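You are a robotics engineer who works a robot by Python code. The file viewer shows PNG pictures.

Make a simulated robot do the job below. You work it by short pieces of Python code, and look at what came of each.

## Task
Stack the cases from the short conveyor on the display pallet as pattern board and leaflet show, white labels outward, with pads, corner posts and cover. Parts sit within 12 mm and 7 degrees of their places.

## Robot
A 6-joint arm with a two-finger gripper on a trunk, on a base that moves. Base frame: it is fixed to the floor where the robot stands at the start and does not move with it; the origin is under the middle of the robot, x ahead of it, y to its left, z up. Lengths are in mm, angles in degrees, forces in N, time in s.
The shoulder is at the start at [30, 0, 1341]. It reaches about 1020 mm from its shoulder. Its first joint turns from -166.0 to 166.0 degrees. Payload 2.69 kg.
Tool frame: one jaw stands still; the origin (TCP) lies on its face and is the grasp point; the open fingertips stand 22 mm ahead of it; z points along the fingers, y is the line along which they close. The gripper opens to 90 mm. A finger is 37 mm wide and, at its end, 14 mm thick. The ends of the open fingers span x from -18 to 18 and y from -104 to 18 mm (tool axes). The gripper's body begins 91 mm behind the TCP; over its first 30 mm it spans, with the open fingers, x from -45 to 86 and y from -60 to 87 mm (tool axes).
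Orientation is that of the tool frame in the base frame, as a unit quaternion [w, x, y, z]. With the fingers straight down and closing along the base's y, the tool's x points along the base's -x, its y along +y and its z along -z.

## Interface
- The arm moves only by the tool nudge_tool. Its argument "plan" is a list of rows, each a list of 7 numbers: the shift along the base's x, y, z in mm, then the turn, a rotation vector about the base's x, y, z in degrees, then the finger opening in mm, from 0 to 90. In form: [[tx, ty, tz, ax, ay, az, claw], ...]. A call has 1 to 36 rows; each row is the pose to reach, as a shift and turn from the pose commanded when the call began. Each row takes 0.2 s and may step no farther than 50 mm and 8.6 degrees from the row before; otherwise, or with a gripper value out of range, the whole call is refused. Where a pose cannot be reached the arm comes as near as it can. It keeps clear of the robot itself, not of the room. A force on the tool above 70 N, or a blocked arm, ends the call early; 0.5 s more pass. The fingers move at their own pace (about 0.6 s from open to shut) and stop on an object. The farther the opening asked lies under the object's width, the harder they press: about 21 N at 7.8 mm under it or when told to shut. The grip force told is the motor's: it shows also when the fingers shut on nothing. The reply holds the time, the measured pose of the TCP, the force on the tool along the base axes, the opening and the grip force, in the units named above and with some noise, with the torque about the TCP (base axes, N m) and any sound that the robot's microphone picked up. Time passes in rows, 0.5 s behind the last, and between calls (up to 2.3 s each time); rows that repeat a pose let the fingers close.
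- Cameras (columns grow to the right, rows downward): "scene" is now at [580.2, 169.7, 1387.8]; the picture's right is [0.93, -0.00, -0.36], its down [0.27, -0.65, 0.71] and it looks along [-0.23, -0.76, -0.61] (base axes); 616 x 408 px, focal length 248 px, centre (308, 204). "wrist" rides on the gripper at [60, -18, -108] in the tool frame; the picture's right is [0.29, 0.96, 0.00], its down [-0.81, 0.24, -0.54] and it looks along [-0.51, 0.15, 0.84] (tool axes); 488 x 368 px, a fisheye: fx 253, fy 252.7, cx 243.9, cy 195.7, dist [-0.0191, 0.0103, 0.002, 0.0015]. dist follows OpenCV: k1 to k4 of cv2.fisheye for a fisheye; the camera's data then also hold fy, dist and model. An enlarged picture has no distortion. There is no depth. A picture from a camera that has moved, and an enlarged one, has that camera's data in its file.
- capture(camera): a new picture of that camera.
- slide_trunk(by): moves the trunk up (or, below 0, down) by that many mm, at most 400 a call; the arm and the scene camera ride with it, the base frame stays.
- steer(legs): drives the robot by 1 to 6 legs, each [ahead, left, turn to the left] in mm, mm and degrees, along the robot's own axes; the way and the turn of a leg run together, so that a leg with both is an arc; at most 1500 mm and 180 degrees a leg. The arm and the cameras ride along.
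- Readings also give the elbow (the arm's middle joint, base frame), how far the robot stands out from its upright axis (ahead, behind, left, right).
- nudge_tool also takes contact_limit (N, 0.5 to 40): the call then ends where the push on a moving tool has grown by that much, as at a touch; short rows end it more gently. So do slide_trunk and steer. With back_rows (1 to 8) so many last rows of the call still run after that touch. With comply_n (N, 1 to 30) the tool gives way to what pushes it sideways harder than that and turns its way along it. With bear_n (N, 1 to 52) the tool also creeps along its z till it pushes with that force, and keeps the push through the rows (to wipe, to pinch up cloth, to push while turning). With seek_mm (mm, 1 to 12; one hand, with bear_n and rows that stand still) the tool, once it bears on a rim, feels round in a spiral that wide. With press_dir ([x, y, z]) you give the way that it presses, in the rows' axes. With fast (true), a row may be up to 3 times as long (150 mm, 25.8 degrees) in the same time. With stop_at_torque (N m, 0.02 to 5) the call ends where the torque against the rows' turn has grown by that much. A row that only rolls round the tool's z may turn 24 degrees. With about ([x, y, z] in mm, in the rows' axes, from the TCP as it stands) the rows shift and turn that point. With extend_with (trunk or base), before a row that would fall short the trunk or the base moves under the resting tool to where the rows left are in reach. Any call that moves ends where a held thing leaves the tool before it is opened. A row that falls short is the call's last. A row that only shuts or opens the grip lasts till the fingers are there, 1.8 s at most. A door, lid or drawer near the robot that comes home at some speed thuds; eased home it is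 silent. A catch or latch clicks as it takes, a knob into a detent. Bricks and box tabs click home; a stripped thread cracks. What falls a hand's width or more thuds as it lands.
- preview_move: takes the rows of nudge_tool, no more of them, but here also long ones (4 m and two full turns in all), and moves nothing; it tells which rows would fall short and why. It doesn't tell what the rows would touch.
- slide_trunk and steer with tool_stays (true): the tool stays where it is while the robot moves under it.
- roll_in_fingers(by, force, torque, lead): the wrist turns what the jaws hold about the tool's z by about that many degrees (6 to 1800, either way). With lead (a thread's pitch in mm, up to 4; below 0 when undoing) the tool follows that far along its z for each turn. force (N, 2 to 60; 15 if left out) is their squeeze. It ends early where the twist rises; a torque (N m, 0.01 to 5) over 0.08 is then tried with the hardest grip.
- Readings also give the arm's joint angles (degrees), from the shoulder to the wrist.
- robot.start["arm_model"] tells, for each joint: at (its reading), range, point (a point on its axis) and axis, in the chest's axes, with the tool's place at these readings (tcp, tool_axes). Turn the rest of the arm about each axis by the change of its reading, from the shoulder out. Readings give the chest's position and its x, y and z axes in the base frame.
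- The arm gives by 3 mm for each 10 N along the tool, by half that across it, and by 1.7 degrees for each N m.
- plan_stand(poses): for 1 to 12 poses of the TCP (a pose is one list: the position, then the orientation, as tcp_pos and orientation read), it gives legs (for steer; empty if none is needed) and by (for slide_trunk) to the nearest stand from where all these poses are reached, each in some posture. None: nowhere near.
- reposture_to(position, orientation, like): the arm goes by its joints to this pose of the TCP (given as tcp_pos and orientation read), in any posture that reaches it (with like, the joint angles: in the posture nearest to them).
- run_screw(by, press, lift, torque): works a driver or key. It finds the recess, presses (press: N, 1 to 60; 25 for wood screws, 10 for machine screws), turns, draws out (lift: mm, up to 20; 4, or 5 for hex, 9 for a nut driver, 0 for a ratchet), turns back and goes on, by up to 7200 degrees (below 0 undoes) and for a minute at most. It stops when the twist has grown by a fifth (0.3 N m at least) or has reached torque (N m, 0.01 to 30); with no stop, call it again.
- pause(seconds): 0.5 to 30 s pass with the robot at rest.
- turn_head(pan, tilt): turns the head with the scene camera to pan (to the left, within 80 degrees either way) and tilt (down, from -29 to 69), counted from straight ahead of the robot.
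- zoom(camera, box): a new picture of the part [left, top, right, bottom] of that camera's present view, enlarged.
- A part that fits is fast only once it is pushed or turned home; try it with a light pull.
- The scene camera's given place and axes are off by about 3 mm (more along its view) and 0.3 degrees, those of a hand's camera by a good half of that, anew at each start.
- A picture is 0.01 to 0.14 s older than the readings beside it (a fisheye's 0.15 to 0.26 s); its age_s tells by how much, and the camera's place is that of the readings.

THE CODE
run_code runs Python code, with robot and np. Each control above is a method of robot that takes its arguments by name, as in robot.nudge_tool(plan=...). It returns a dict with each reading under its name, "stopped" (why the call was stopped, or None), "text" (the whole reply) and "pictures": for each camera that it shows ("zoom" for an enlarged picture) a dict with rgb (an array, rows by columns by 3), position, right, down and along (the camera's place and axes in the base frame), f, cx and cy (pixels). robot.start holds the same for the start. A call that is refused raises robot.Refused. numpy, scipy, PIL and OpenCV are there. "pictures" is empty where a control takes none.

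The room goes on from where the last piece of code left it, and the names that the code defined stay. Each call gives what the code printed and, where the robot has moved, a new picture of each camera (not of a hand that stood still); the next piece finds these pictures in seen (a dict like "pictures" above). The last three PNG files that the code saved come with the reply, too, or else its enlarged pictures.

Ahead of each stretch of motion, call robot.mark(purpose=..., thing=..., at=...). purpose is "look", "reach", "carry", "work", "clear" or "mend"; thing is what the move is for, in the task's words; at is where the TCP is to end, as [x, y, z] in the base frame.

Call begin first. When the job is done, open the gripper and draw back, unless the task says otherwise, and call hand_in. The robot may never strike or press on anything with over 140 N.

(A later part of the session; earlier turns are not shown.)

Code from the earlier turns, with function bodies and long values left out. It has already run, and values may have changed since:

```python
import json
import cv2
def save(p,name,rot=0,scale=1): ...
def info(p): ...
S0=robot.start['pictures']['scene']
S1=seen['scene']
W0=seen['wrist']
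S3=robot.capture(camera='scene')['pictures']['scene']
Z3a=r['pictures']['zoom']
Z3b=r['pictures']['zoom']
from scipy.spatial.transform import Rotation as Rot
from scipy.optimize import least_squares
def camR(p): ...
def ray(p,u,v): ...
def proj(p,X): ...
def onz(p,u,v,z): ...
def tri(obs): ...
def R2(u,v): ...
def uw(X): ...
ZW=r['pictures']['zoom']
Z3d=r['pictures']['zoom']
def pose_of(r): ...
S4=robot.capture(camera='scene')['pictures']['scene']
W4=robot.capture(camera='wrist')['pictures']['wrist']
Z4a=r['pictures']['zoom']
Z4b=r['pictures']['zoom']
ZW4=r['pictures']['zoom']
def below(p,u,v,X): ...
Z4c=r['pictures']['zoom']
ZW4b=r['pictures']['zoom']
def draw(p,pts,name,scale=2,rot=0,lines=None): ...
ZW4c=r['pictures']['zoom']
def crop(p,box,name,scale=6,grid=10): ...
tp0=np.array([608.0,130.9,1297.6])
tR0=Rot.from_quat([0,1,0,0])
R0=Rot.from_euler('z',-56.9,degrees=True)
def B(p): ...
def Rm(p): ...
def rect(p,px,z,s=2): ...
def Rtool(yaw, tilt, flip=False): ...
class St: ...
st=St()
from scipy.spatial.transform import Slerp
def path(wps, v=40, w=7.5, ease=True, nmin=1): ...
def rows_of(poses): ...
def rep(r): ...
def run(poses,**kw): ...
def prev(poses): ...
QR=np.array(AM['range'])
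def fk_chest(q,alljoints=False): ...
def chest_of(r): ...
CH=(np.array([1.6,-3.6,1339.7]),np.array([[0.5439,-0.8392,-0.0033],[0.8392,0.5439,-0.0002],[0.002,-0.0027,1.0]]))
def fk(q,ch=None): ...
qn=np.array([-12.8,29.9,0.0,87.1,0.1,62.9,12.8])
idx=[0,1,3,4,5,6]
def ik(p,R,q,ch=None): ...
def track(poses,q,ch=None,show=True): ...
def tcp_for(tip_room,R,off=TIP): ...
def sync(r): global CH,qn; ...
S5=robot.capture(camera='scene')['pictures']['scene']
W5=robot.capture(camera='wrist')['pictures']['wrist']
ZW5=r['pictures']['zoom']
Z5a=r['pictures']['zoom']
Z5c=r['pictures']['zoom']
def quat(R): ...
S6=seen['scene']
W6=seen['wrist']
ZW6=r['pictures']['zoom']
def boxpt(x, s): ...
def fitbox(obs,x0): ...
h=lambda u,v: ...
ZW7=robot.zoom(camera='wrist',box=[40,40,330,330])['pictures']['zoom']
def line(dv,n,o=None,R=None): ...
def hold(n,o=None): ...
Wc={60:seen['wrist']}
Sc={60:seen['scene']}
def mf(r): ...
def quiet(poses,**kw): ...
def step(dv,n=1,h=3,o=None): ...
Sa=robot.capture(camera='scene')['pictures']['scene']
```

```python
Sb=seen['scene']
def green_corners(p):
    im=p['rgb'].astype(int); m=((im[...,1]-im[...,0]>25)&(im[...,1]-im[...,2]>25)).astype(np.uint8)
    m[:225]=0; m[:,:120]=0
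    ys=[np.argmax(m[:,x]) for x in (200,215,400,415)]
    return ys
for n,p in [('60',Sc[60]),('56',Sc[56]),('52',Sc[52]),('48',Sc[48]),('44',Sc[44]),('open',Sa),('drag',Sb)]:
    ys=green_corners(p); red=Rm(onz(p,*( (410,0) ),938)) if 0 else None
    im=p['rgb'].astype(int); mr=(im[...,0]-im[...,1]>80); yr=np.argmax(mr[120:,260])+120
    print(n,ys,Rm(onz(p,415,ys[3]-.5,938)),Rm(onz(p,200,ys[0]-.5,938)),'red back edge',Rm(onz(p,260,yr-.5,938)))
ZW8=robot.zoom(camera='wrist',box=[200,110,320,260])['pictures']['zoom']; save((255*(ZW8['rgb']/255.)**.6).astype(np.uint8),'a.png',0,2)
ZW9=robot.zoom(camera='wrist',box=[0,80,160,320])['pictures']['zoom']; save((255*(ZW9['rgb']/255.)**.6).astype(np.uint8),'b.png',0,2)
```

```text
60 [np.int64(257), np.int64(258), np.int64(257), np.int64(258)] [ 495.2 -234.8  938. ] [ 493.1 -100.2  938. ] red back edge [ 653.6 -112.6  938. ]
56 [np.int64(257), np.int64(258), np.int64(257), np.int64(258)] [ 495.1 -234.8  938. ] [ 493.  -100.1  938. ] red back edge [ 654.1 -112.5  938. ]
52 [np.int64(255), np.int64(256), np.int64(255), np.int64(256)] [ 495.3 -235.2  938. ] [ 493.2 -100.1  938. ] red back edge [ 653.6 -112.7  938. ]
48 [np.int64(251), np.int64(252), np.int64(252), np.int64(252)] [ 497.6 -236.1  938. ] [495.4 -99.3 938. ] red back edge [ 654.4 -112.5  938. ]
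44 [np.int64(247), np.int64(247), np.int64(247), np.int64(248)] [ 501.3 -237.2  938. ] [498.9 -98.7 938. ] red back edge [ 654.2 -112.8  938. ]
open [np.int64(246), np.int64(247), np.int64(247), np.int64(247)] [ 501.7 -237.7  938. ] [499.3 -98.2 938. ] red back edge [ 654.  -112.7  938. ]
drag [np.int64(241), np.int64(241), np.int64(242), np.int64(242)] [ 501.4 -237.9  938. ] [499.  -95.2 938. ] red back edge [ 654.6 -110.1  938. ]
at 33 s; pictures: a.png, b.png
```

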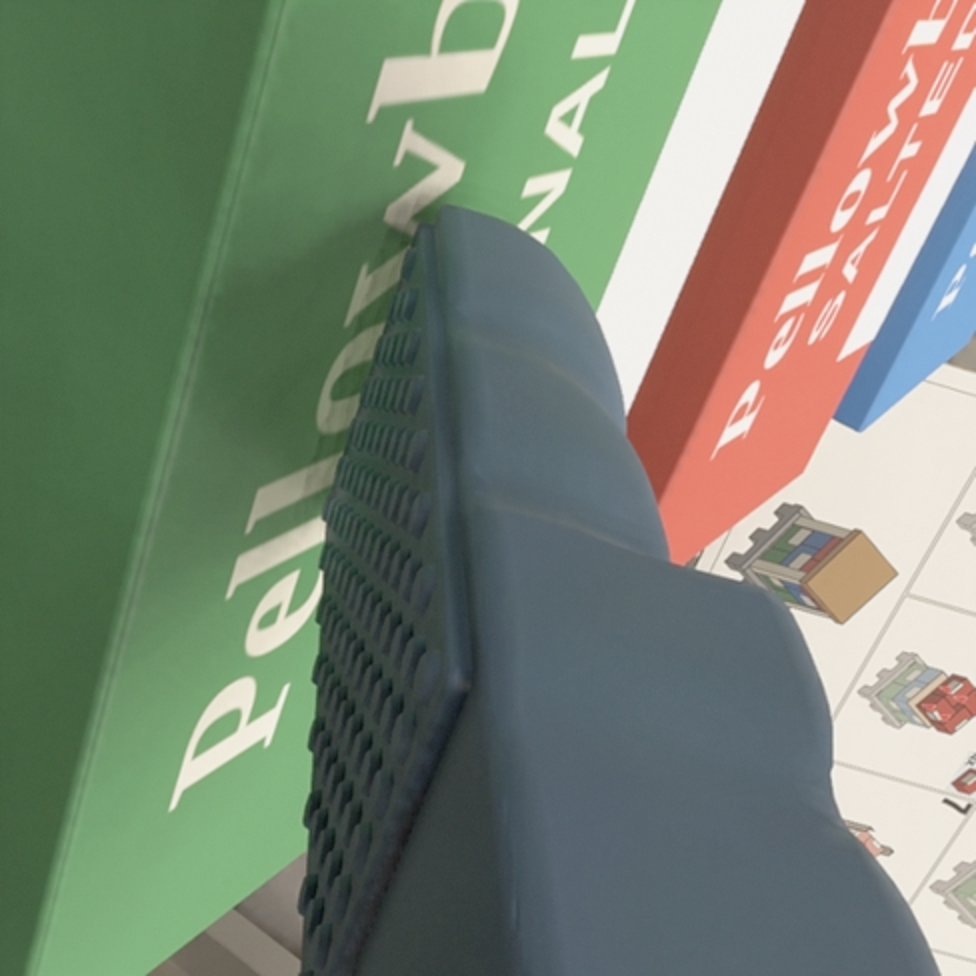

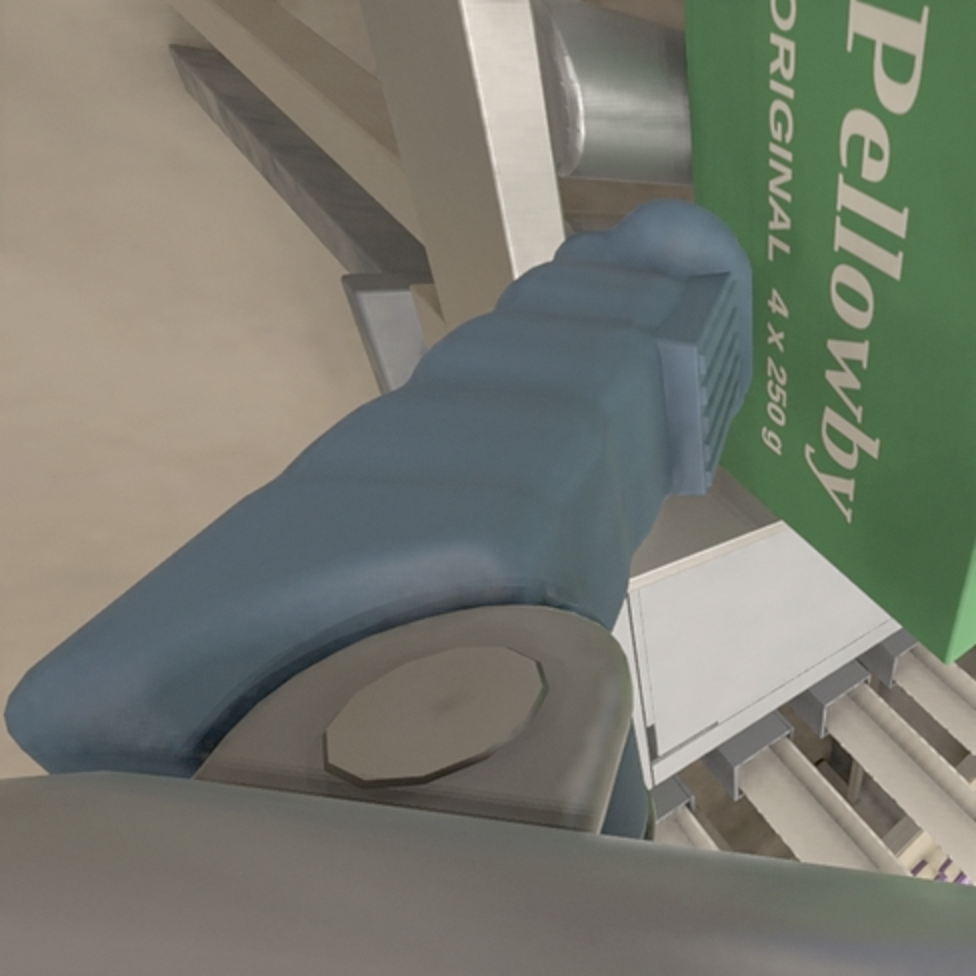

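```python
crop(S3,(120,0,490,180),'a.png',3,10)
crop(S5,(0,140,260,400),'b.png',4,10)
print(st.r['chest position'],st.r['trunk travel left (down, up)'],st.r['robot x, y, heading'],st.r['stands out'])
```

```text
[-300.8, -80.3, 1340.7] [-410.0, 130.0] [-301.9, -78.2, -57.1] [529.0, 270.0, 270.0, 270.0]
at 33 s; pictures: a.png, b.png
```

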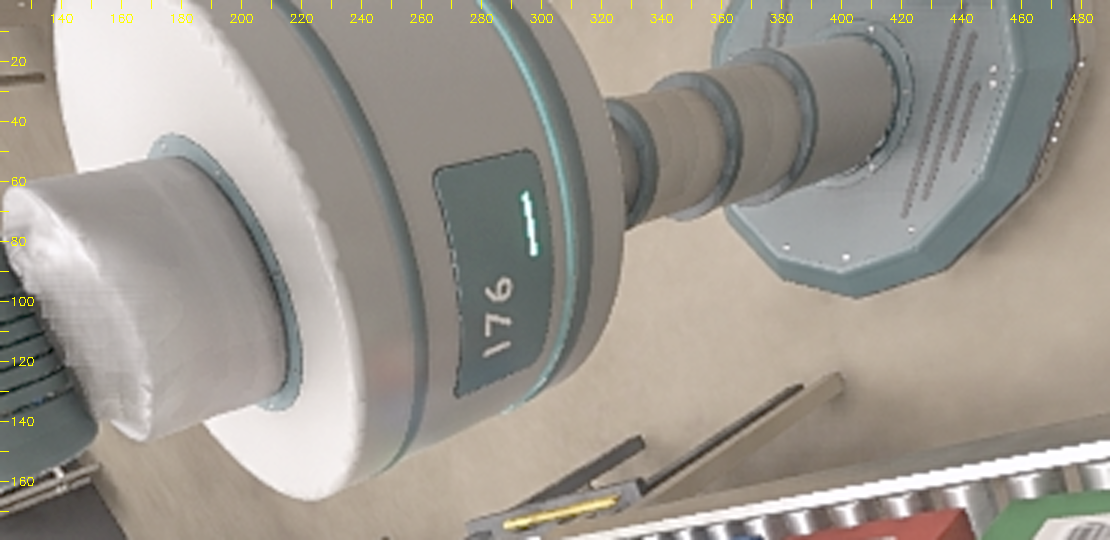

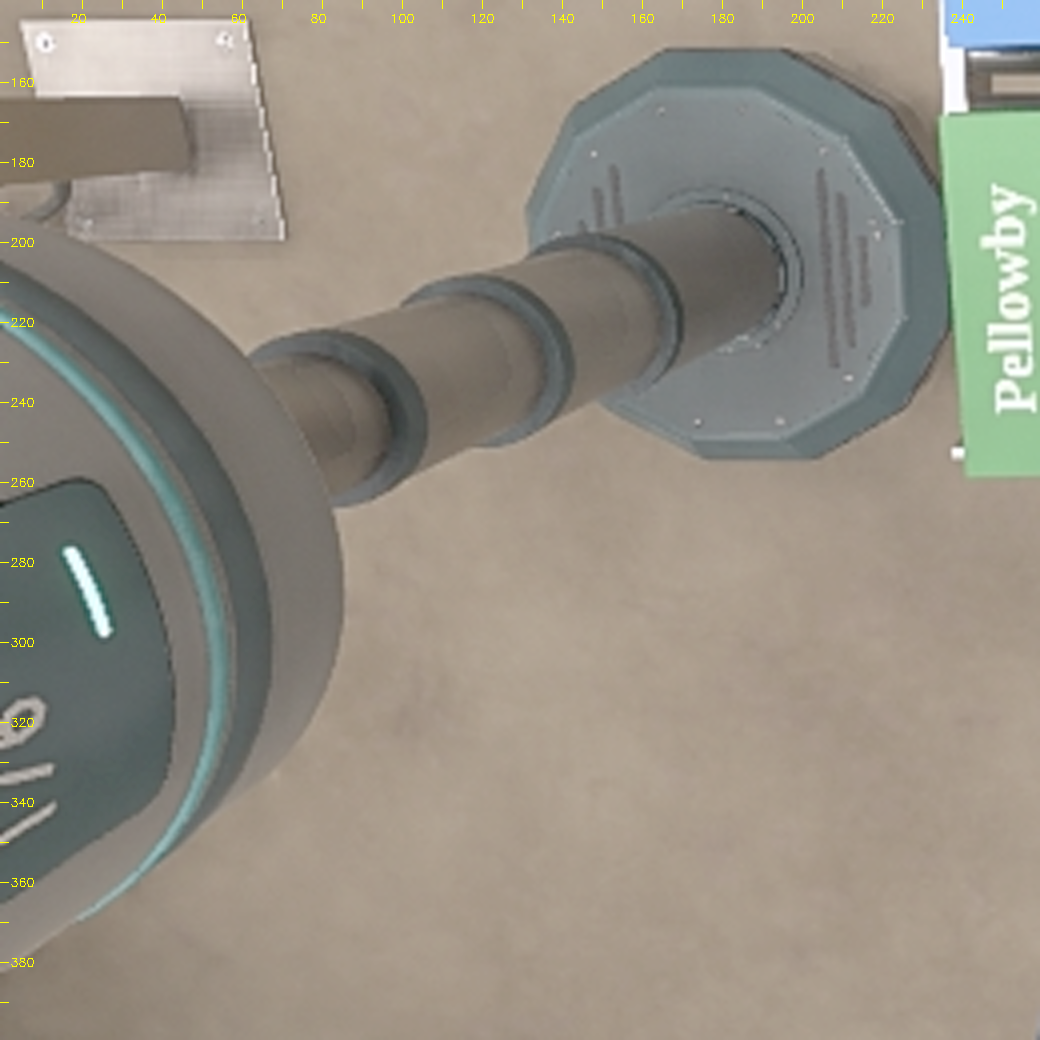

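```python
def tang(p,u,v,ax):
    o,d=ray(p,u,v); t=((np.array(ax)-o[:2])@d[:2])/(d[:2]@d[:2]); Y=o+t*d; return round(np.linalg.norm(Y[:2]-ax),1),round(Y[2])
for u,v in [(330,497),(400,463),(470,425),(530,395),(560,373),(595,330),(680,220),(740,200),(830,178)]:
    print(tang(S3,120+u/3,v/3,[3,-0.5]))
def circ(p,ax,rs,name,scale=2,box=None):
    pts=[[ax[0]+r*np.cos(a),ax[1]+r*np.sin(a),z] for r,z in rs for a in np.radians(np.arange(-120,120,5))]
    draw(p,pts,name,scale)
circ(S3,[3,-.5],[(190,1155),(190,960),(270,100)],'a.png',2)
print('rail',[Rm(onz(ZW6,u/2,v/2,z)) for z in (822,835) for u,v in [(110,0),(175,0),(258,640),(303,620)]])
print('rail S5',[Rm(onz(Z5c,u/2,v/2,z)) for z in (822,835) for u,v in [(338,10),(375,10),(356,689),(357,703)]])
print('legs',Rm(onz(S3,120+843/3,374/3,0)),Rm(onz(S3,*R2(70,683),0)),Rm(onz(S3,120+640/3,437/3,0)),Rm(onz(S3,120+800/3,385/3,0)))
```

```text
(np.float64(163.6), 1161)
(np.float64(163.6), 1094)
(np.float64(160.6), 1015)
(np.float64(159.8), 939)
(np.float64(153.5), 892)
(np.float64(130.4), 820)
(np.float64(59.4), 623)
(np.float64(60.5), 497)
(np.float64(72.4), 271)
rail [array([349.3, -70. , 822. ]), array([359.4, -64.4, 822. ]), array([ 349.1, -197.2,  822. ]), array([ 360.2, -190.3,  822. ]), array([346.3, -71.7, 835. ]), array([356. , -66.3, 835. ]), array([ 346.1, -193.3,  835. ]), array([ 356.8, -186.7,  835. ])]
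rail S5 [array([351.9, -61.1, 822. ]), array([363.2, -61.2, 822. ]), array([ 346. , -278.7,  822. ]), array([ 346.1, -283.5,  822. ]), array([355.7, -61.3, 835. ]), array([366.7, -61.3, 835. ]), array([ 349.9, -273.6,  835. ]), array([ 350. , -278.3,  835. ])]
legs [ 386.3 -227.    -0. ] [376.6 485.6   0. ] [ 387.8 -794.7    0. ] [ 382.  -322.2    0. ]
at 33 s; pictures: a.png
```

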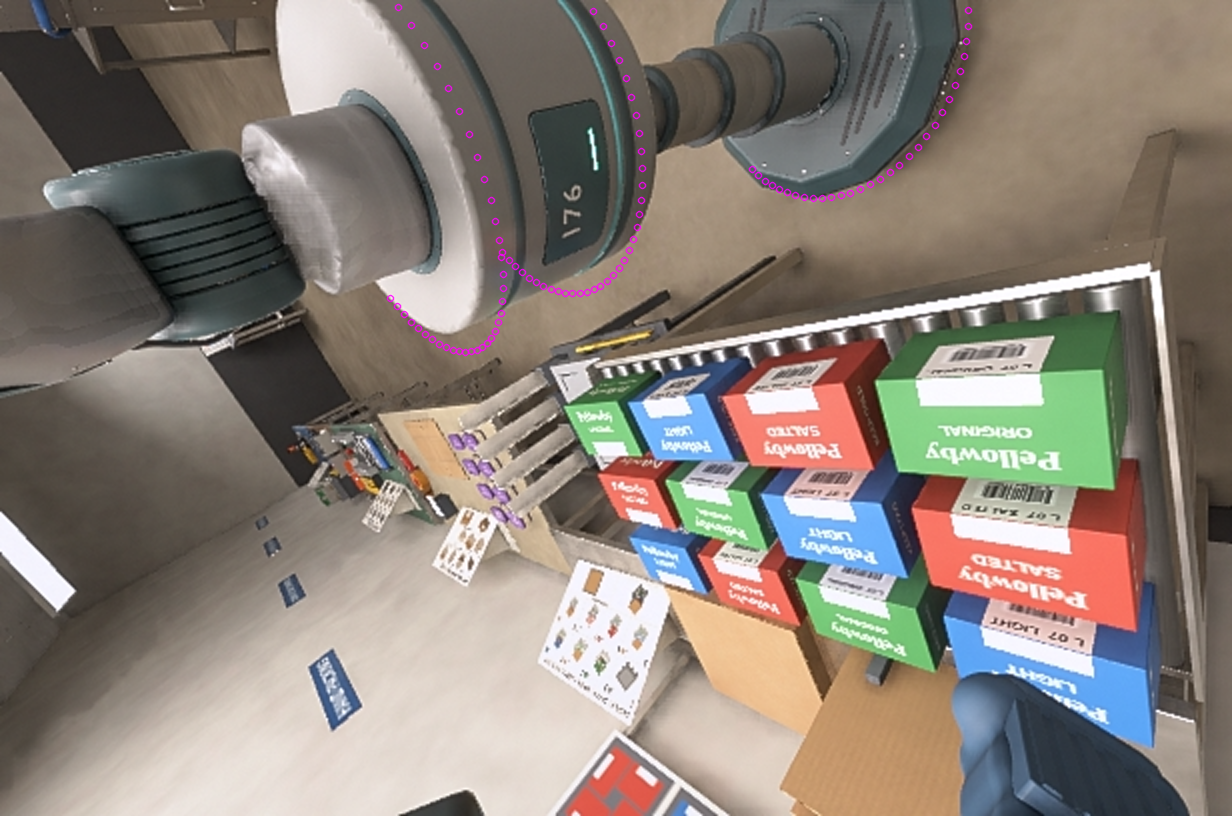

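```python
from scipy.ndimage import map_coordinates, gaussian_filter
CAL={'scene':np.zeros(6),'wrist':np.zeros(6)}
R0m=R0.as_matrix()
def camname(p): return 'wrist' if p['rgb'].shape[1]==488 else 'scene'
def cam(p,cal=None):
    c=(cal or CAL)[camname(p)]; R=camR(p); o=np.array(p['position'],float)+R@c[:3]
    return R0m.T@o, R0m.T@R@Rot.from_rotvec(np.radians(c[3:])).as_matrix()
def pj(p,X,cal=None):   # room coords -> pixel
    o,R=cam(p,cal); c=(np.atleast_2d(X)-o)@R
    if p.get('model')=='fisheye':
        r=np.hypot(c[:,0],c[:,1])+1e-9; th=np.arctan2(r,c[:,2]); k=p['dist']
        td=th*(1+k[0]*th**2+k[1]*th**4+k[2]*th**6+k[3]*th**8)
        return np.c_[p['cx']+p['f']*td*c[:,0]/r, p['cy']+p['fy']*td*c[:,1]/r]
    z=np.where(c[:,2]>1,c[:,2],np.nan)
    return np.c_[p['cx']+p['f']*c[:,0]/z, p['cy']+p.get('fy',p['f'])*c[:,1]/z]
def rayr(p,u,v):
    if p.get('model')=='fisheye':
        K=np.array([[p['f'],0,p['cx']],[0,p['fy'],p['cy']],[0,0,1.]])
        xy=cv2.fisheye.undistortPoints(np.array([[[u,v]]],float),K,np.array(p['dist'],float))[0,0]; d=np.array([xy[0],xy[1],1.])
    else: d=np.array([(u-p['cx'])/p['f'],(v-p['cy'])/p.get('fy',p['f']),1.])
    o,R=cam(p); d=R@d; return o,d/np.linalg.norm(d)
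def onpl(p,u,v,ax,val):
    o,d=rayr(p,u,v); return o+d*(val-o[ax])/d[ax]
def trir(obs):
    A=np.zeros((3,3)); b=np.zeros(3)
    for p,u,v in obs:
        o,d=rayr(p,u,v); M=np.eye(3)-np.outer(d,d); A+=M; b+=M@o
    X=np.linalg.solve(A,b); return X,[np.round(pj(p,X)[0]-[u,v],1) for p,u,v in obs]
# a box: x=[a,b,z centre, yaw,pitch,roll]; local x across (label on -x side), y along, z up
DIM=np.array([110.,165.,115.])
def bR(x): return Rot.from_euler('ZYX',x[3:6],degrees=True).as_matrix()
EDG=[]
for ax in range(3):
    o1,o2=[i for i in range(3) if i!=ax]
    for s1 in(-1,1):
        for s2 in(-1,1): EDG.append((ax,o1,s1,o2,s2))
def occl(o,X,x,dim,eps=1.5):
    R=bR(x); oo=(o-x[:3])@R; d=(X-o)@R; hh=dim/2+eps
    with np.errstate(divide='ignore',invalid='ignore'):
        t1=(-hh-oo)/d; t2=(hh-oo)/d
    tn=np.minimum(t1,t2).max(1); tf=np.maximum(t1,t2).min(1)
    return (tn<tf)&(tn<0.995)&(tf>0)
def ishue(c,col):
    r,g,b=c[...,0],c[...,1],c[...,2]
    if col=='G': return (g>r*1.2)&(g>b*1.12)
    if col=='R': return (r>g*1.7)&(r>b*1.7)
    if col=='B': return (b>r*1.9)&(b>g*1.2)
    if col=='C': return (r>g*1.15)&(g>b*1.15)
    return np.ones(r.shape,bool)
def meas(p,x,col,others=(),rad=5.,dim=None,ns=14,bottom=True):
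    dim=DIM if dim is None else dim
    if 'sm' not in p: p['sm']=gaussian_filter(np.sqrt(p['rgb'].astype(np.float32)/255)*255,(0.7,0.7,0))
    o,_=cam(p); R=bR(x); ol=(o-x[:3])@R; H,Wd_=p['rgb'].shape[:2]; out=[]
    for ax,o1,s1,o2,s2 in EDG:
        v1=ol[o1]*s1-dim[o1]/2; v2=ol[o2]*s2-dim[o2]/2
        if v1<=0 and v2<=0: continue
        if not bottom and o2==2 and s2==-1: continue
        S=np.zeros((ns,3)); S[:,ax]=np.linspace(-.9,.9,ns); S[:,o1]=s1; S[:,o2]=s2
        X=(S*dim/2)@R.T+x[:3]; q=pj(p,X); q2=pj(p,X+R[:,ax]); t=q2-q; sc=np.linalg.norm(t,axis=1); t/=sc[:,None]; n=np.c_[-t[:,1],t[:,0]]
        dist=np.linalg.norm(X-o,axis=1); ok=np.isfinite(q).all(1)&np.isfinite(n).all(1)
        # skip edges whose neighbour face is a sliver
        thin=[(v>0 and v/dist.mean()<0.04) for v in (v1,v2)]
        if any(thin) : continue
        for xo,do in others: ok&=~occl(o,X,xo,do)
        for i in np.where(ok)[0]:
            cz=pj(p,X[i]+np.cross((X[i]-o)/dist[i],R[:,ax])/max(1e-3,np.linalg.norm(np.cross((X[i]-o)/dist[i],R[:,ax]))))[0]
            ppm=abs((cz-q[i])@n[i]); 
            if not np.isfinite(ppm) or ppm<=0: continue
            r=int(np.clip(rad*ppm,2,45)); k=np.arange(-r-3,r+4)
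            G=q[i]+k[:,None,None]*n[i]+np.array([-1.5,0,1.5])[None,:,None]*t[i]
            if G[...,0].min()<1 or G[...,1].min()<1 or G[...,0].max()>Wd_-2 or G[...,1].max()>H-2: continue
            pr=np.stack([map_coordinates(p['sm'][...,c],[G[...,1],G[...,0]],order=1).mean(1) for c in range(3)],1)
            g=np.linalg.norm(pr[2:]-pr[:-2],axis=1)[2:-2]; kk=k[3:-3]; lin=pr**2/255
            hu=ishue(lin,col); a=hu[:-6]; b=hu[6:]
            if v1>0 and v2>0: good=a&b
            else:
                cen=pj(p,X[i]-R[:,o1 if v2>0 else o2]*(s1 if v2>0 else s2)*2)[0]; good=b if (cen-q[i])@n[i]>0 else a
            sc_=g*good*np.exp(-0.5*(kk/(r*1.0))**2); j=np.argmax(sc_)
            if sc_[j]<6 or j==0 or j==len(g)-1 or g[j]<g[j-1] or g[j]<g[j+1]: continue
            den=g[j-1]-2*g[j]+g[j+1]; off=kk[j]+(0.5*(g[j-1]-g[j+1])/den if den<0 else 0)
            out.append((*S[i],*(q[i]+off*n[i]),*n[i],ppm))
    return np.array(out).reshape(-1,8)
def resid(p,x,M,cal=None,dim=None):
    dim=DIM if dim is None else dim
    q=pj(p,(M[:,:3]*dim/2)@bR(x).T+x[:3],cal); return np.nan_to_num(((q-M[:,3:5])*M[:,5:7]).sum(1)/np.maximum(M[:,7],0.7),nan=20)
zc=937-57.5
C={'G1':[431.6,414,zc,-1.5],'R1':[435.4,222.7,zc,2],'B1':[435.9,28.4,zc,2.2],'G2':[438,-165.4,zc,181.2],
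   'R4':[592,417,zc,0],'B2':[592.9,223.9,zc,2.4],'G3':[594,30.4,zc,-1.5],'R2':[598,-163,zc,180],
   'B4':[752,418,zc,0],'G4':[750.8,225,zc,.9],'R3':[751.3,32.1,zc,2.1],'B3':[753.2,-162,zc,183.6]}
C={k:np.array(v+[0,0],float) for k,v in C.items()}
names=list(C)
def oth(n): return [(C[k],DIM) for k in C if k!=n]
PICS=[S0,S1,S3,S4,S5,S6,W0,W4,W5,W6,ZW,Z3d,Z3a,Z3b,Z4a,Z4b,Z4c,ZW4,ZW4b,ZW4c,ZW5,Z5a,Z5c,ZW6]
import time; t0=time.time()
for rad in (7,4,2.5):
    D=[(p,n,meas(p,C[n],n[0],oth(n),rad,ns=7)) for p in PICS for n in names]; D=[d for d in D if len(d[2])>2]
    def unpack(v):
        cal={'scene':v[0:6],'wrist':v[6:12]}; dim=v[12:15]
        return cal,dim,{n:np.array([v[16+3*i],v[17+3*i],v[15]-dim[2]/2,v[18+3*i],0,0]) for i,n in enumerate(names)}
    def f(v):
        cal,dim,c=unpack(v); return np.concatenate([resid(p,c[n],M,cal,dim) for p,n,M in D]+[v[0:3]/3,v[3:6]/.3,v[6:9]/2,v[9:12]/.2])
    v0=np.r_[CAL['scene'],CAL['wrist'],DIM,C['G1'][2]+DIM[2]/2,np.concatenate([C[n][[0,1,3]] for n in names])]
    s=least_squares(f,v0,loss='soft_l1',f_scale=0.8,max_nfev=12); CAL,DIM,C=unpack(s.x)
    print(rad,len(s.fun),np.median(np.abs(s.fun)).round(2),np.round(s.x[:16],2).tolist(),time.time()-t0)
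for n in names: print(n,C[n])
```

```text
7 2894 0.36 [-0.99, 1.98, 5.19, -0.11, 0.35, -0.08, -0.01, -1.8, 2.23, -0.15, 0.05, 0.12, 109.21, 164.41, 116.47, 934.92] 10.986539840698242
4 3394 0.29 [-1.04, 2.42, 5.72, -0.09, 0.35, -0.11, -0.27, -0.84, 1.43, -0.09, 0.17, 0.2, 109.12, 164.49, 116.46, 934.68] 17.847211837768555
2.5 3389 0.27 [-1.15, 2.51, 5.66, -0.09, 0.34, -0.13, -0.05, -0.13, 1.22, -0.01, 0.2, 0.2, 109.05, 164.54, 116.51, 934.93] 24.60755729675293
G1 [435.4 411.  876.7  -1.2   0.    0. ]
R1 [437.2 218.1 876.7   2.5   0.    0. ]
B1 [438.7  25.2 876.7   2.7   0.    0. ]
G2 [ 440.6 -167.5  876.7  181.3    0.     0. ]
R4 [592.3 412.4 876.7  -0.8   0.    0. ]
B2 [593.9 219.6 876.7   2.9   0.    0. ]
G3 [595.4  26.5 876.7  -2.    0.    0. ]
R2 [ 597.1 -166.   876.7  180.5    0.     0. ]
B4 [748.6 413.6 876.7  -0.6   0.    0. ]
G4 [750.5 220.9 876.7   0.7   0.    0. ]
R3 [752.   28.  876.7   2.7   0.    0. ]
B3 [ 753.5 -164.3  876.7  182.9    0.     0. ]
at 33 s; pictures: none, as the robot has not moved
```

```python
def over(p,boxes,name,scale=2,rot=0,pts=None,M=None,gamma=0.8):
    im=cv2.resize(p['rgb'],None,fx=scale,fy=scale,interpolation=cv2.INTER_CUBIC); im=(255*(im/255.)**gamma).astype(np.uint8).copy()
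    T=lambda q:np.round(((q+.5)*scale-.5)*16).astype(np.int32)
    o,_=cam(p)
    for x,dim in boxes:
        R=bR(x); ol=(o-x[:3])@R
        for ax,o1,s1,o2,s2 in EDG:
            if ol[o1]*s1<=dim[o1]/2 and ol[o2]*s2<=dim[o2]/2: continue
            S=np.zeros((13,3)); S[:,ax]=np.linspace(-1,1,13); S[:,o1]=s1; S[:,o2]=s2
            q=pj(p,(S*dim/2)@R.T+x[:3]); q=q[np.isfinite(q).all(1)&(np.abs(q)<3000).all(1)]
            if len(q)>1: cv2.polylines(im,[T(q)],False,(255,0,255),1,cv2.LINE_AA,4)
    if pts is not None:
        for q in pj(p,np.array(pts,float)):
            if np.isfinite(q).all() and np.abs(q).max()<3000: cv2.circle(im,tuple(map(int,T(q))),48,(255,255,0),1,cv2.LINE_AA,4)
    save(im,name,rot)
def linefit(obs,ax,guess):
    # line along room axis ax; obs (p,u,v) are pixels anywhere on it; returns the two other coordinates
    k=[i for i in range(3) if i!=ax]; A=[];b=[]
    for p,u,v in obs:
        o,d=rayr(p,u,v); n=np.array([d[k[1]],-d[k[0]]]); n/=np.linalg.norm(n); A.append(n); b.append(n@o[k])
    s=np.linalg.lstsq(np.array(A),np.array(b),rcond=None)[0]; return s,np.array(A)@s-b
print('rail outer top',linefit([(ZW6,*h(110,0)),(ZW6,*h(258,640)),(Z5c,*h(338,10)),(Z5c,*h(342,85)),(Z4a,*h(186,20)),(Z4a,*h(255,780)),(ZW7,*h(75,0)),(ZW7,*h(148,320))],1,None))
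print('rail inner top',linefit([(ZW6,*h(175,0)),(ZW6,*h(303,620)),(Z5c,*h(375,10)),(Z5c,*h(378,85)),(Z4a,*h(220,20)),(Z4a,*h(285,780)),(ZW7,*h(148,0)),(ZW7,*h(200,300))],1,None))
print('pallet',trir([(ZW5,*h(564,479)),(ZW4,*h(228,238)),(Z5a,*h(1232-935,642))]),trir([(ZW5,*h(606,797)),(ZW4,*h(416,766)),(Z5a,*h(1232-296,636))]))
over(ZW6,[(C[n],DIM) for n in ('G2','B1')],'a.png')
crop(S6,(360,220,616,408),'b.png',5,10)
crop(Z3a,(200,130,400,260),'c.png',6,10)
```

```text
rail outer top (array([353.3, 818.4]), array([-1. , -1.2,  0.9,  0.9, -1.6,  0.3,  0.8,  0.9]))
rail inner top (array([364.1, 818.3]), array([-1.4, -0.6,  1.3,  1.1, -1.6, -0.2,  0.7,  0.6]))
pallet (array([ 392. , -677.6,  671.8]), [array([-0.4, -0.5]), array([-1.2, -0.1]), array([ 0. , -1.9])]) (array([ 750.2, -669.4,  678. ]), [array([-0.1, -0.4]), array([-0.9,  0.2]), array([ 0.2, -1.5])])
at 33 s; pictures: a.png, b.png, c.png
```

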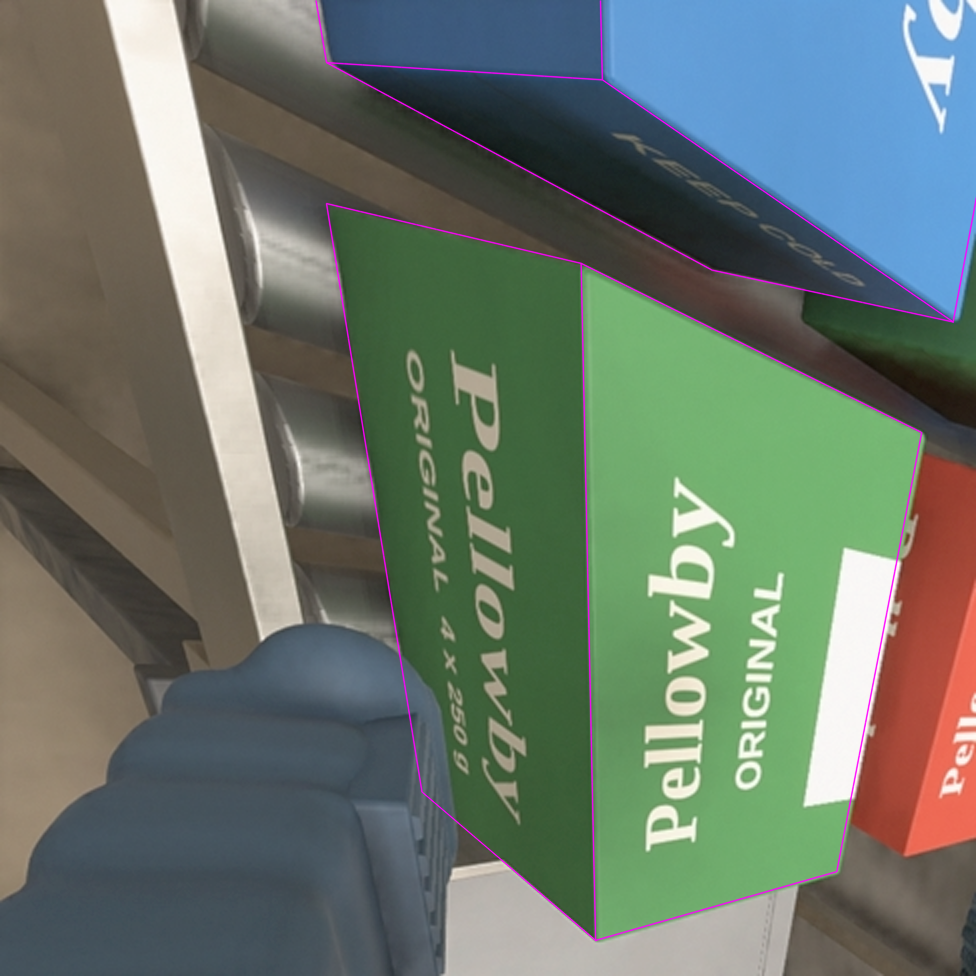

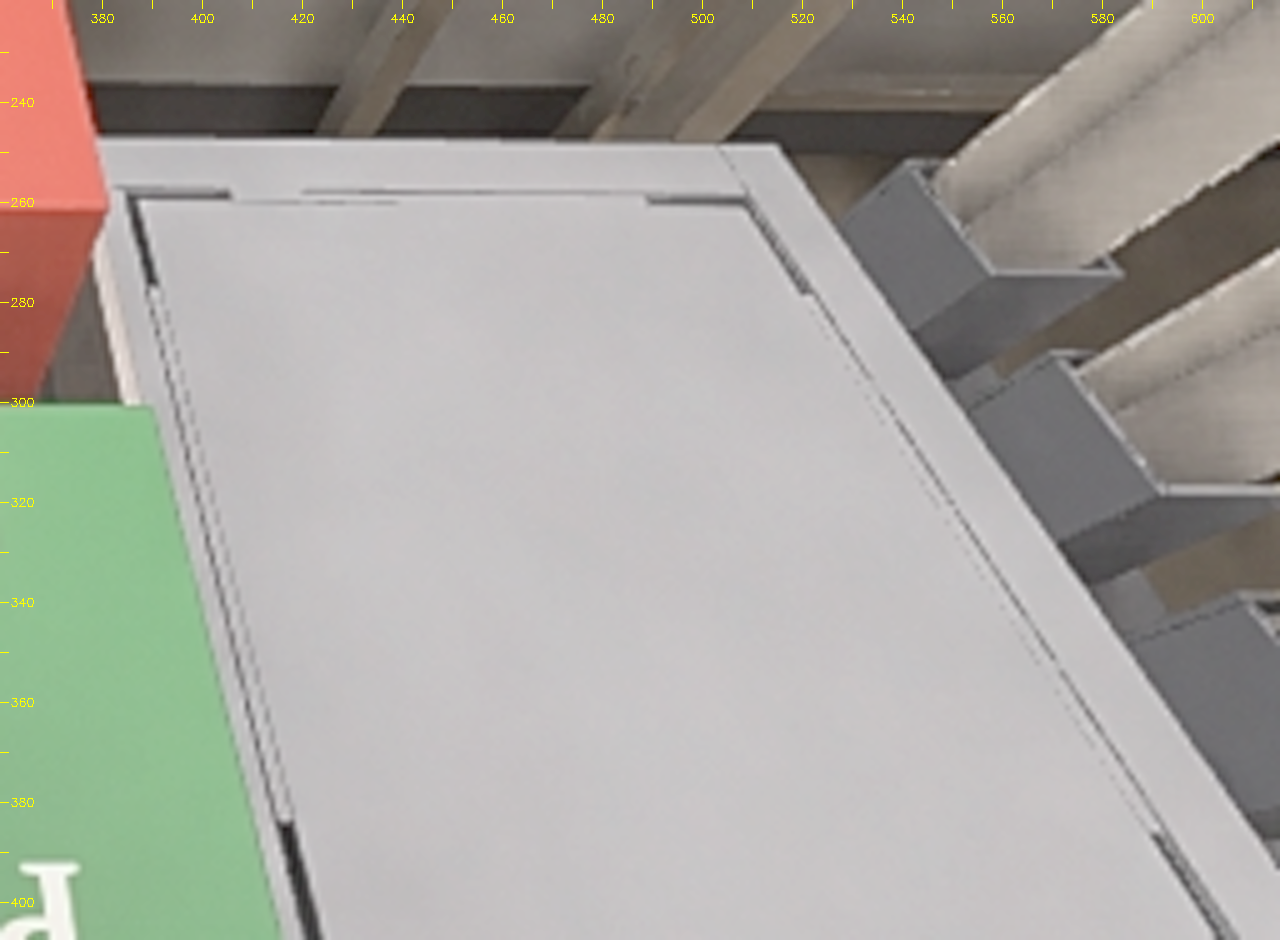

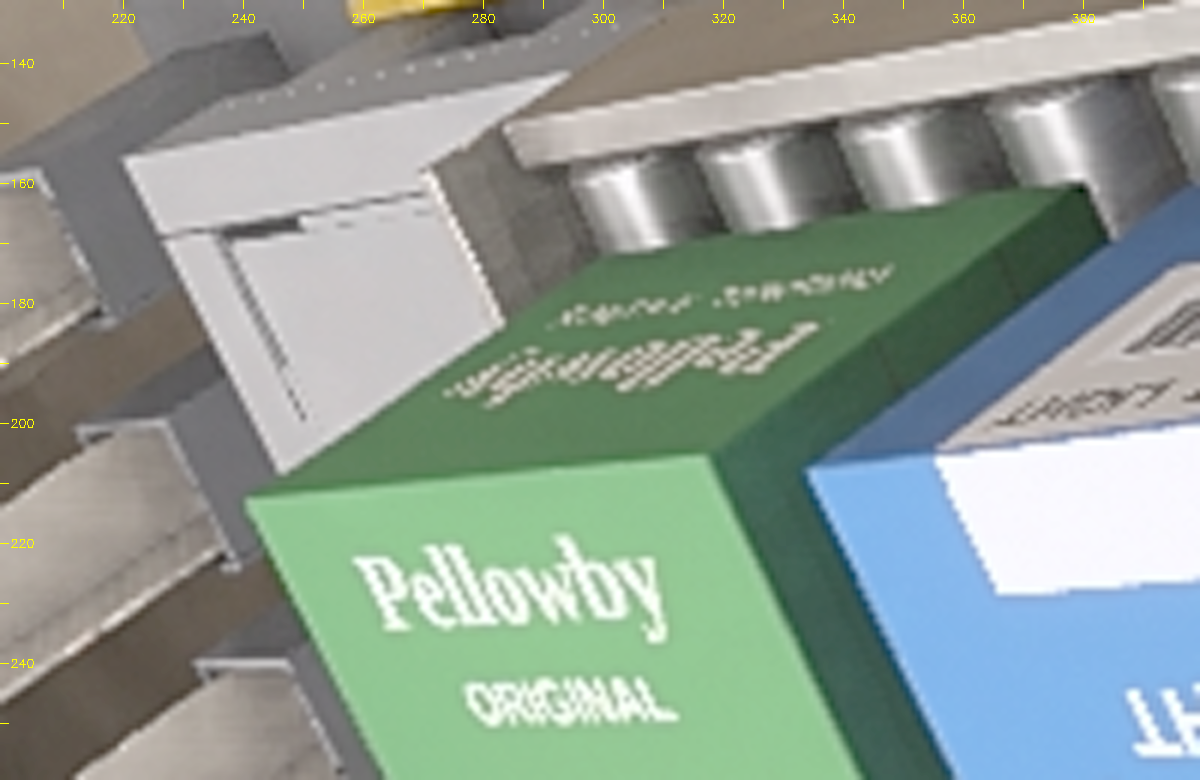

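```python
def tool_of(p):
    # tool pose (room frame) that belongs to a wrist picture
    Mw=np.array([[0.2889,0.9573,0.0],[-0.8091,0.2441,-0.5346],[-0.5118,0.1545,0.8451]]).T
    U_,_,V_=np.linalg.svd(Mw); Mw=U_@V_; Rt=R0m.T@camR(p)@Mw.T
    return R0m.T@np.array(p['position'])-Rt@np.array([60.4,-17.3,-107.2]),Rt
def intool(p,u,v,x):
    t,Rt=tool_of(p); o,d=rayr(p,u,v); o=Rt.T@(o-t); d=Rt.T@d; return o+d*(x-o[0])/d[0]
tpr=Rm(tp0); Rtr=R0m.T@tR0.as_matrix()
for obs in ([(S3,507.5,349),(S0,384.5,244),(S1,91,335)],[(S3,515,389),(S0,383.5,272),(S1,68,386)],[(S3,486,345),(S0,371,246),(W0,57,107)],[(S0,383,386),(W0,42,270)]):
    X,e=trir(obs); print(Rtr.T@(X-tpr),e)
print(tool_of(W0)[0],tpr)
for o,p,uv in [(90,W0,(59,116)),(80,None,None),(60,Wc[60],(116,118)),(45,Wc[44],(146,122))]:
    if p is not None: print(o,intool(p,*uv,12))
print('pivot',intool(W0,42,270,20),intool(W0,42,270,25))
print('fixed',[intool(W0,u,v,18) for u,v in [(256,140),(278,155),(290,195),(310,201),(317,238),(347,320),(268,355)]])
PZ=675
for n,p,pts in [('ZW5',ZW5,[h(564,479),h(876,590),h(838,856),h(606,797),h(603,531),h(846,616),h(823,827),h(627,787)]),('S6',S6,[(515,248.5),(508,261),(388,259.5),(510,259),(385,257)]),('Z5a',Z5a,[h(1232-935,642),h(1232-296,636),h(1232-874,585),h(1232-357,580),h(1232-884,596),h(1232-346,592)])]:
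    print(n,[onpl(p,u,v,2,PZ)[:2] for u,v in pts])
crop(W0,(0,80,380,368),'a.png',3,10); crop(Wc[44],(0,80,380,368),'b.png',3,10)
```

```text
[ 14.2 -89.7  -2.5] [array([-0.5, -0.5]), array([0.6, 0.1]), array([-0.2,  0.3])]
[ 14.4 -73.  -29.2] [array([-0.8,  0.9]), array([ 0.3, -0.2]), array([-0.5, -0.7])]
[  19.9 -101.4    0.6] [array([-1.6, -1.2]), array([1.2, 1.4]), array([ 1. , -0.3])]
[ 11.8 -49.4 -77. ] [array([1.8, 7.3]), array([ 2.3, -6.1])]
[ 221.6  581.3 1296.9] [ 222.4  580.8 1297.6]
90 [  12.  -107.     6.9]
60 [ 12.  -75.8  20.2]
45 [ 12.  -58.5  23.8]
pivot [ 20.  -44.4 -83.9] [ 25.  -41.  -86.7]
fixed [array([18. ,  2.8, 22.1]), array([18. , 13.6,  9. ]), array([ 18. ,  13.5, -28.4]), array([ 18. ,  21.7, -28.9]), array([ 18. ,  18.9, -50.6]), array([ 18. ,  20.4, -79.5]), array([ 18. ,   0. , -88.6])]
ZW5 [array([ 392.9, -674.7]), array([ 388.5, -317. ]), array([ 744.7, -314.5]), array([ 752.7, -671.3]), array([ 427.2, -637.8]), array([ 425.1, -349.2]), array([ 703.8, -344.2]), array([ 727.8, -638.8])]
S6 [array([ 750.5, -673.2]), array([ 714.1, -636.1]), array([ 711.9, -351.5]), array([ 719.7, -643.9]), array([ 718.7, -345.8])]
Z5a [array([ 392.5, -677.1]), array([ 751.1, -673.9]), array([ 427.4, -641. ]), array([ 715.2, -638.3]), array([ 421.7, -647.9]), array([ 721.7, -645.9])]
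at 33 s; pictures: a.png, b.png
```

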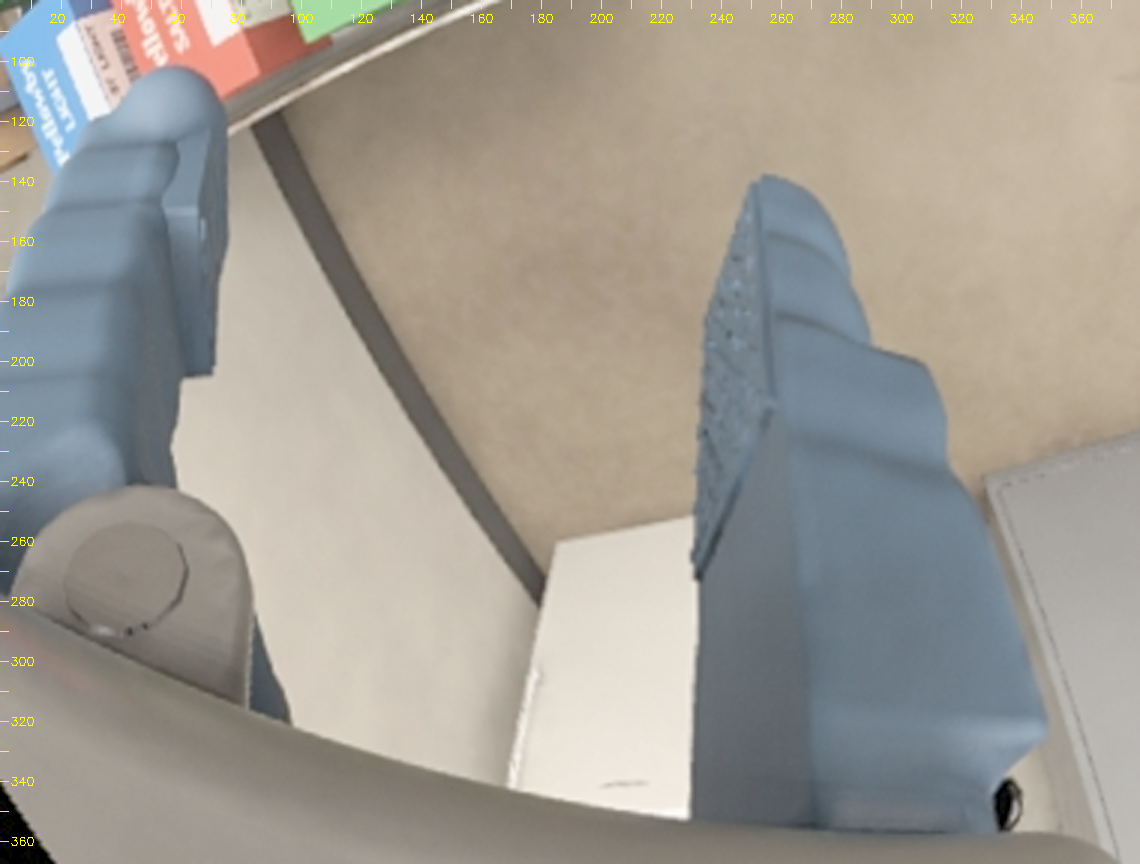

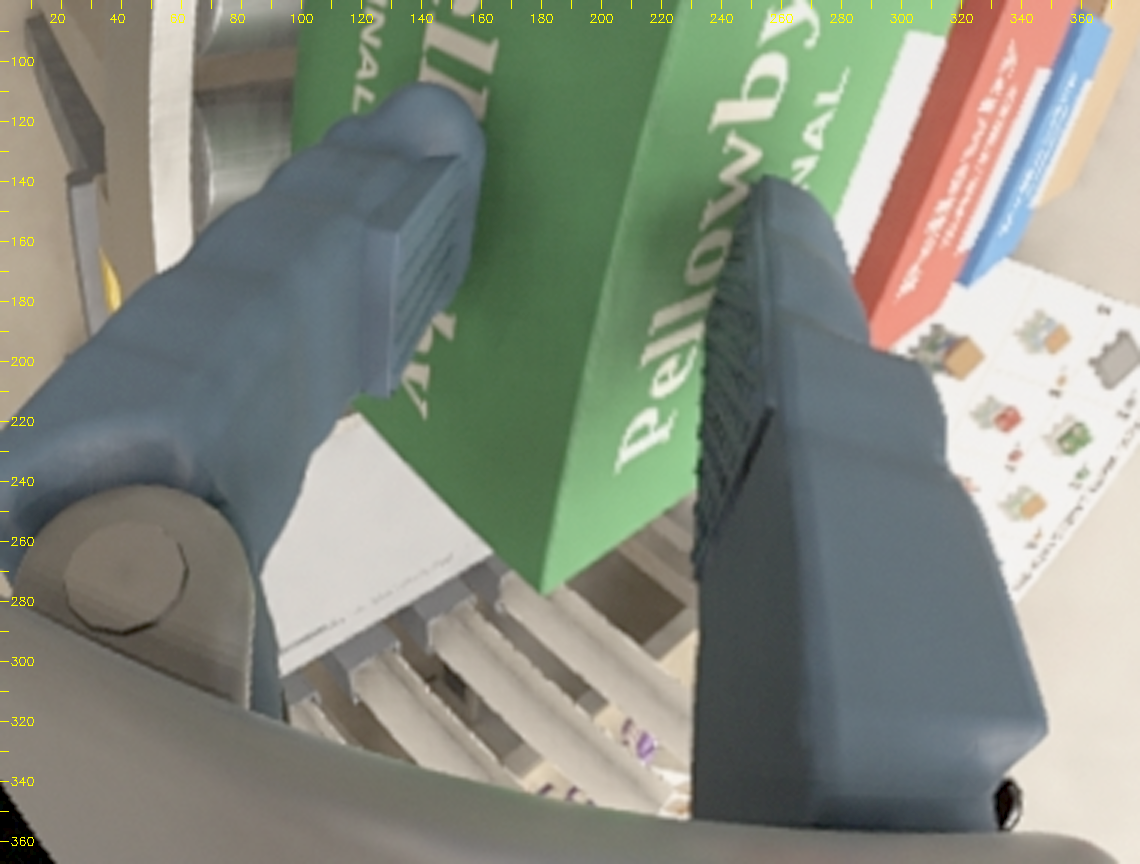

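```python
print('o90',intool(W0,68,125,14),intool(W0,65,149,14)); print('o45',intool(Wc[44],152,131,14),intool(Wc[44],131,157,14))
PIV=np.array([-42.,-85.])
def jaw(o):
    a=np.arcsin((42-o)/95.3)-np.radians(3.2); return np.array([np.sin(a),np.cos(a)])
HEAD=[0.,10.]
def handpts(o,head=None):
    P=[];L=[]
    for z,y1 in [(22,13),(10,16),(0,18),(-15,18),(-30,24),(-50,25),(-70,26),(-90,28)]:
        for x in(-18,0,18):
            for y in(0,y1): P.append([x,y,z]); L.append('fix')
    d=jaw(o); n=np.array([d[1],-d[0]])
    for s,t in [(113,3),(107,7),(95,9),(80,11),(60,13),(40,16),(20,19),(0,20)]:
        for x in(-18,0,18):
            for k in(-1,1): q=PIV+d*s+n*t*k; P.append([x,q[0],q[1]]); L.append('mov')
    for z in(-91,-121,-160,-200,-238,-280):
        for x,y in [(-45,-60),(-45,0),(-45,45),(0,-60),(0,50),(45,-60),(45,0),(45,45)]: P.append([x,y,z]); L.append('body')
    for z in(-91,-125):
        for y in(-45,10): P.append([86,y,z]); L.append('cam')
    pn,tl=np.radians(head or HEAD); al=np.array([np.cos(tl)*np.sin(pn),-np.sin(tl),np.cos(tl)*np.cos(pn)]); up=np.array([np.sin(tl)*np.sin(pn),np.cos(tl),np.sin(tl)*np.cos(pn)]); lf=np.cross(up,al)
    for a in(95,40,-20):
        for b in(0,50):
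            for c in(-45,0,45): P.append(np.array([0,91,-162])+al*a+up*b+lf*c); L.append('head')
    return np.array(P,float),np.array(L)
def AB(lo,hi): lo=np.array(lo,float);hi=np.array(hi,float); return (np.r_[(lo+hi)/2,0,0,0],hi-lo)
ENV={'conv':AB([353,-280,765],[835,520,818.4]),'stopA':AB([350,-284,765],[838,-276,840]),'stopB':AB([350,512,765],[838,522,840]),
 'bench':AB([835,-640,820],[1400,600,862]),'pallet':AB([391,-675,600],[751,-316,675]),'table':AB([372,-800,560],[770,-305,605]),
 'posts':AB([385,-800,600],[760,-700,1020]),'pads':AB([865,170,860],[935,470,1140]),'cover':AB([840,-225,860],[1165,115,922]),
 'leaflet':AB([900,-600,860],[1150,-230,1200]),'legC':AB([365,-262,0],[405,-222,770]),'legT':AB([378,-355,0],[415,-318,560]),'legT2':AB([378,-800,0],[415,-760,560]),'legD':AB([365,455,0],[405,495,770])}
def bdist(X,x,dim):
    q=np.abs((X-x[:3])@bR(x))-dim/2; return np.linalg.norm(np.maximum(q,0),axis=1)+np.minimum(q.max(1),0)
def check(poses,skip=(),ch=None,q=None,thr=12,extra=None,dense=2,verbose=True):
    q=qn if q is None else q; obs={**ENV,**{k:(C[k],DIM) for k in C}}; best={}; mm=1e9; j5=1e9; me=0; dq=0
    prevp=(st.p,st.R,st.o) if ch is None else poses[0]
    for i,(p,R,o) in enumerate(poses):
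        q2,e=ik(p,R,q,ch); dq=max(dq,np.abs(q2-q).max() if (i or ch is None) else 0); q=q2; me=max(me,e); mm=min(mm,np.minimum(q-QR[:,0],QR[:,1]-q)[idx].min()); j5=min(j5,abs(q[5]))
        c,A=ch or CH; J=(fk_chest(q,True)[2]@A+c)@R0m
        fa=J[3]+(J[5]-J[3])*np.linspace(0,1,8)[:,None]
        for s in (np.arange(dense)+1)/dense:
            pp=prevp[0]+(p-prevp[0])*s; RR=Slerp([0,1],Rot.concatenate([prevp[1],R]))(s); P,L=handpts(prevp[2]+(o-prevp[2])*s)
            if extra is not None: P=np.vstack([P,extra]); L=np.r_[L,['load']*len(extra)]
            X=(RR.apply(P)+pp)@R0m
            for k,(x,dim) in obs.items():
                if k in skip: continue
                d=bdist(X,x,dim); j=d.argmin()
                if d[j]<best.get(k,(1e9,))[0]: best[k]=(d[j],L[j],i)
                d=bdist(fa,x,dim).min()-55
                if d<best.get(k,(1e9,))[0]: best[k]=(d,'forearm',i)
            cr=Rm(c); Y=np.vstack([X,fa]); rad=np.r_[np.zeros(len(X)),np.ones(len(fa))*55]
            rr_=np.hypot(Y[:,0]-cr[0],Y[:,1]-cr[1]); dz=np.maximum(np.maximum(Y[:,2]-(cr[2]-178),(cr[2]-480)-Y[:,2]),0)
            d=np.minimum(np.hypot(np.maximum(rr_-163,0),dz),np.where(Y[:,2]<cr[2]+60,rr_-80,1e9))-rad
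            if d.min()<best.get('self',(1e9,))[0]: best['self']=(d.min(),'',i)
        prevp=(p,R,o)
    near={k:(round(float(v[0]),1),str(v[1]),v[2]) for k,v in best.items() if v[0]<(thr if k!='self' else 50)}
    if verbose: print('rows',len(poses),'ikerr',round(me,1),'jmargin',round(mm),'minJ5',round(j5),'maxdq',round(dq),'qend',q.round(),'near',near)
    return dict(q=q,near=near,jm=mm,j5=j5,err=me,dq=dq)
def Rflat(pitch,yaw=0,roll=0):
    p=np.radians(pitch); z=np.array([np.cos(p),0,-np.sin(p)]); y=np.array([0,1.,0])
    return R0*Rot.from_euler('z',yaw,degrees=True)*Rot.from_matrix(np.c_[np.cross(y,z),y,z])*Rot.from_euler('z',roll,degrees=True)
def at(pt,R,off,o): return (B(pt)-R.apply(off),R,o)
def fit(n,pics,dof=(0,1,3),rads=(8,4,2),x0=None,bottom=True,show=True,extra_occ=()):
    x=np.array(C[n] if x0 is None else x0,float); dof=list(dof)
    for rad in rads:
        D=[(p,meas(p,x,n[0],oth(n)+list(extra_occ),rad,bottom=bottom)) for p in pics]; D=[d for d in D if len(d[1])]
        if not D: print(n,'not seen'); return x
        xs=x.copy()
        def f(v):
            y=xs.copy(); y[dof]=v; return np.concatenate([resid(p,y,M) for p,M in D]+[(v-xs[dof])*0.03])
        s=least_squares(f,x[dof],loss='cauchy',f_scale=max(0.7,rad/3)); x[dof]=s.x
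    if show: print(n,x,'n',[len(d[1]) for d in D],'med',np.median(np.abs(s.fun)).round(2),'inl',round(float(np.mean(np.abs(s.fun)<1.2)),2))
    C[n]=x; return x
def snap(): return [robot.capture(camera=c)['pictures'][c] for c in ('scene','wrist')]
sync_p,sync_R=st.p.copy(),st.R; CH=chest_of(st.r); qn=np.array(st.r['joint angles'])
C['G2'][0]+=6; fit('G2',snap()); fit('R2',snap())
HOOK=np.array([18.,-36,8])
g=C['G2']; far=g[0]+55; Rh=Rflat(45,0)
ps=path([(st.p+B([-8,0,45]),st.R,68),at([far-30,g[1]-10,1010],Rflat(40,0,45),HOOK,65),at([far+6,g[1],965],Rh,HOOK,65),at([far+6,g[1],935],Rh,HOOK,65)],v=30)
check(ps); prev(ps);
```

```text
o90 [ 14.  -90.4  -6.5] [ 14.  -75.7 -29. ]
o45 [ 14.  -49.6   7.8] [ 14.  -48.  -22.8]
G2 [ 446.8 -167.2  876.7  182.1    0.     0. ] n [21, 44] med 0.3 inl 0.79
R2 [ 596.1 -165.8  876.7  180.7    0.     0. ] n [55, 22] med 0.42 inl 0.97
rows 17 ikerr 0.0 jmargin 10 minJ5 39 maxdq 9 qend [-22.  63.   0. 112.  24. -41.  -3.] near {'G2': (3.8, 'mov', 16), 'R2': (10.5, 'mov', 16)}
every row is in reach
at 33 s; pictures: scene, wrist
```

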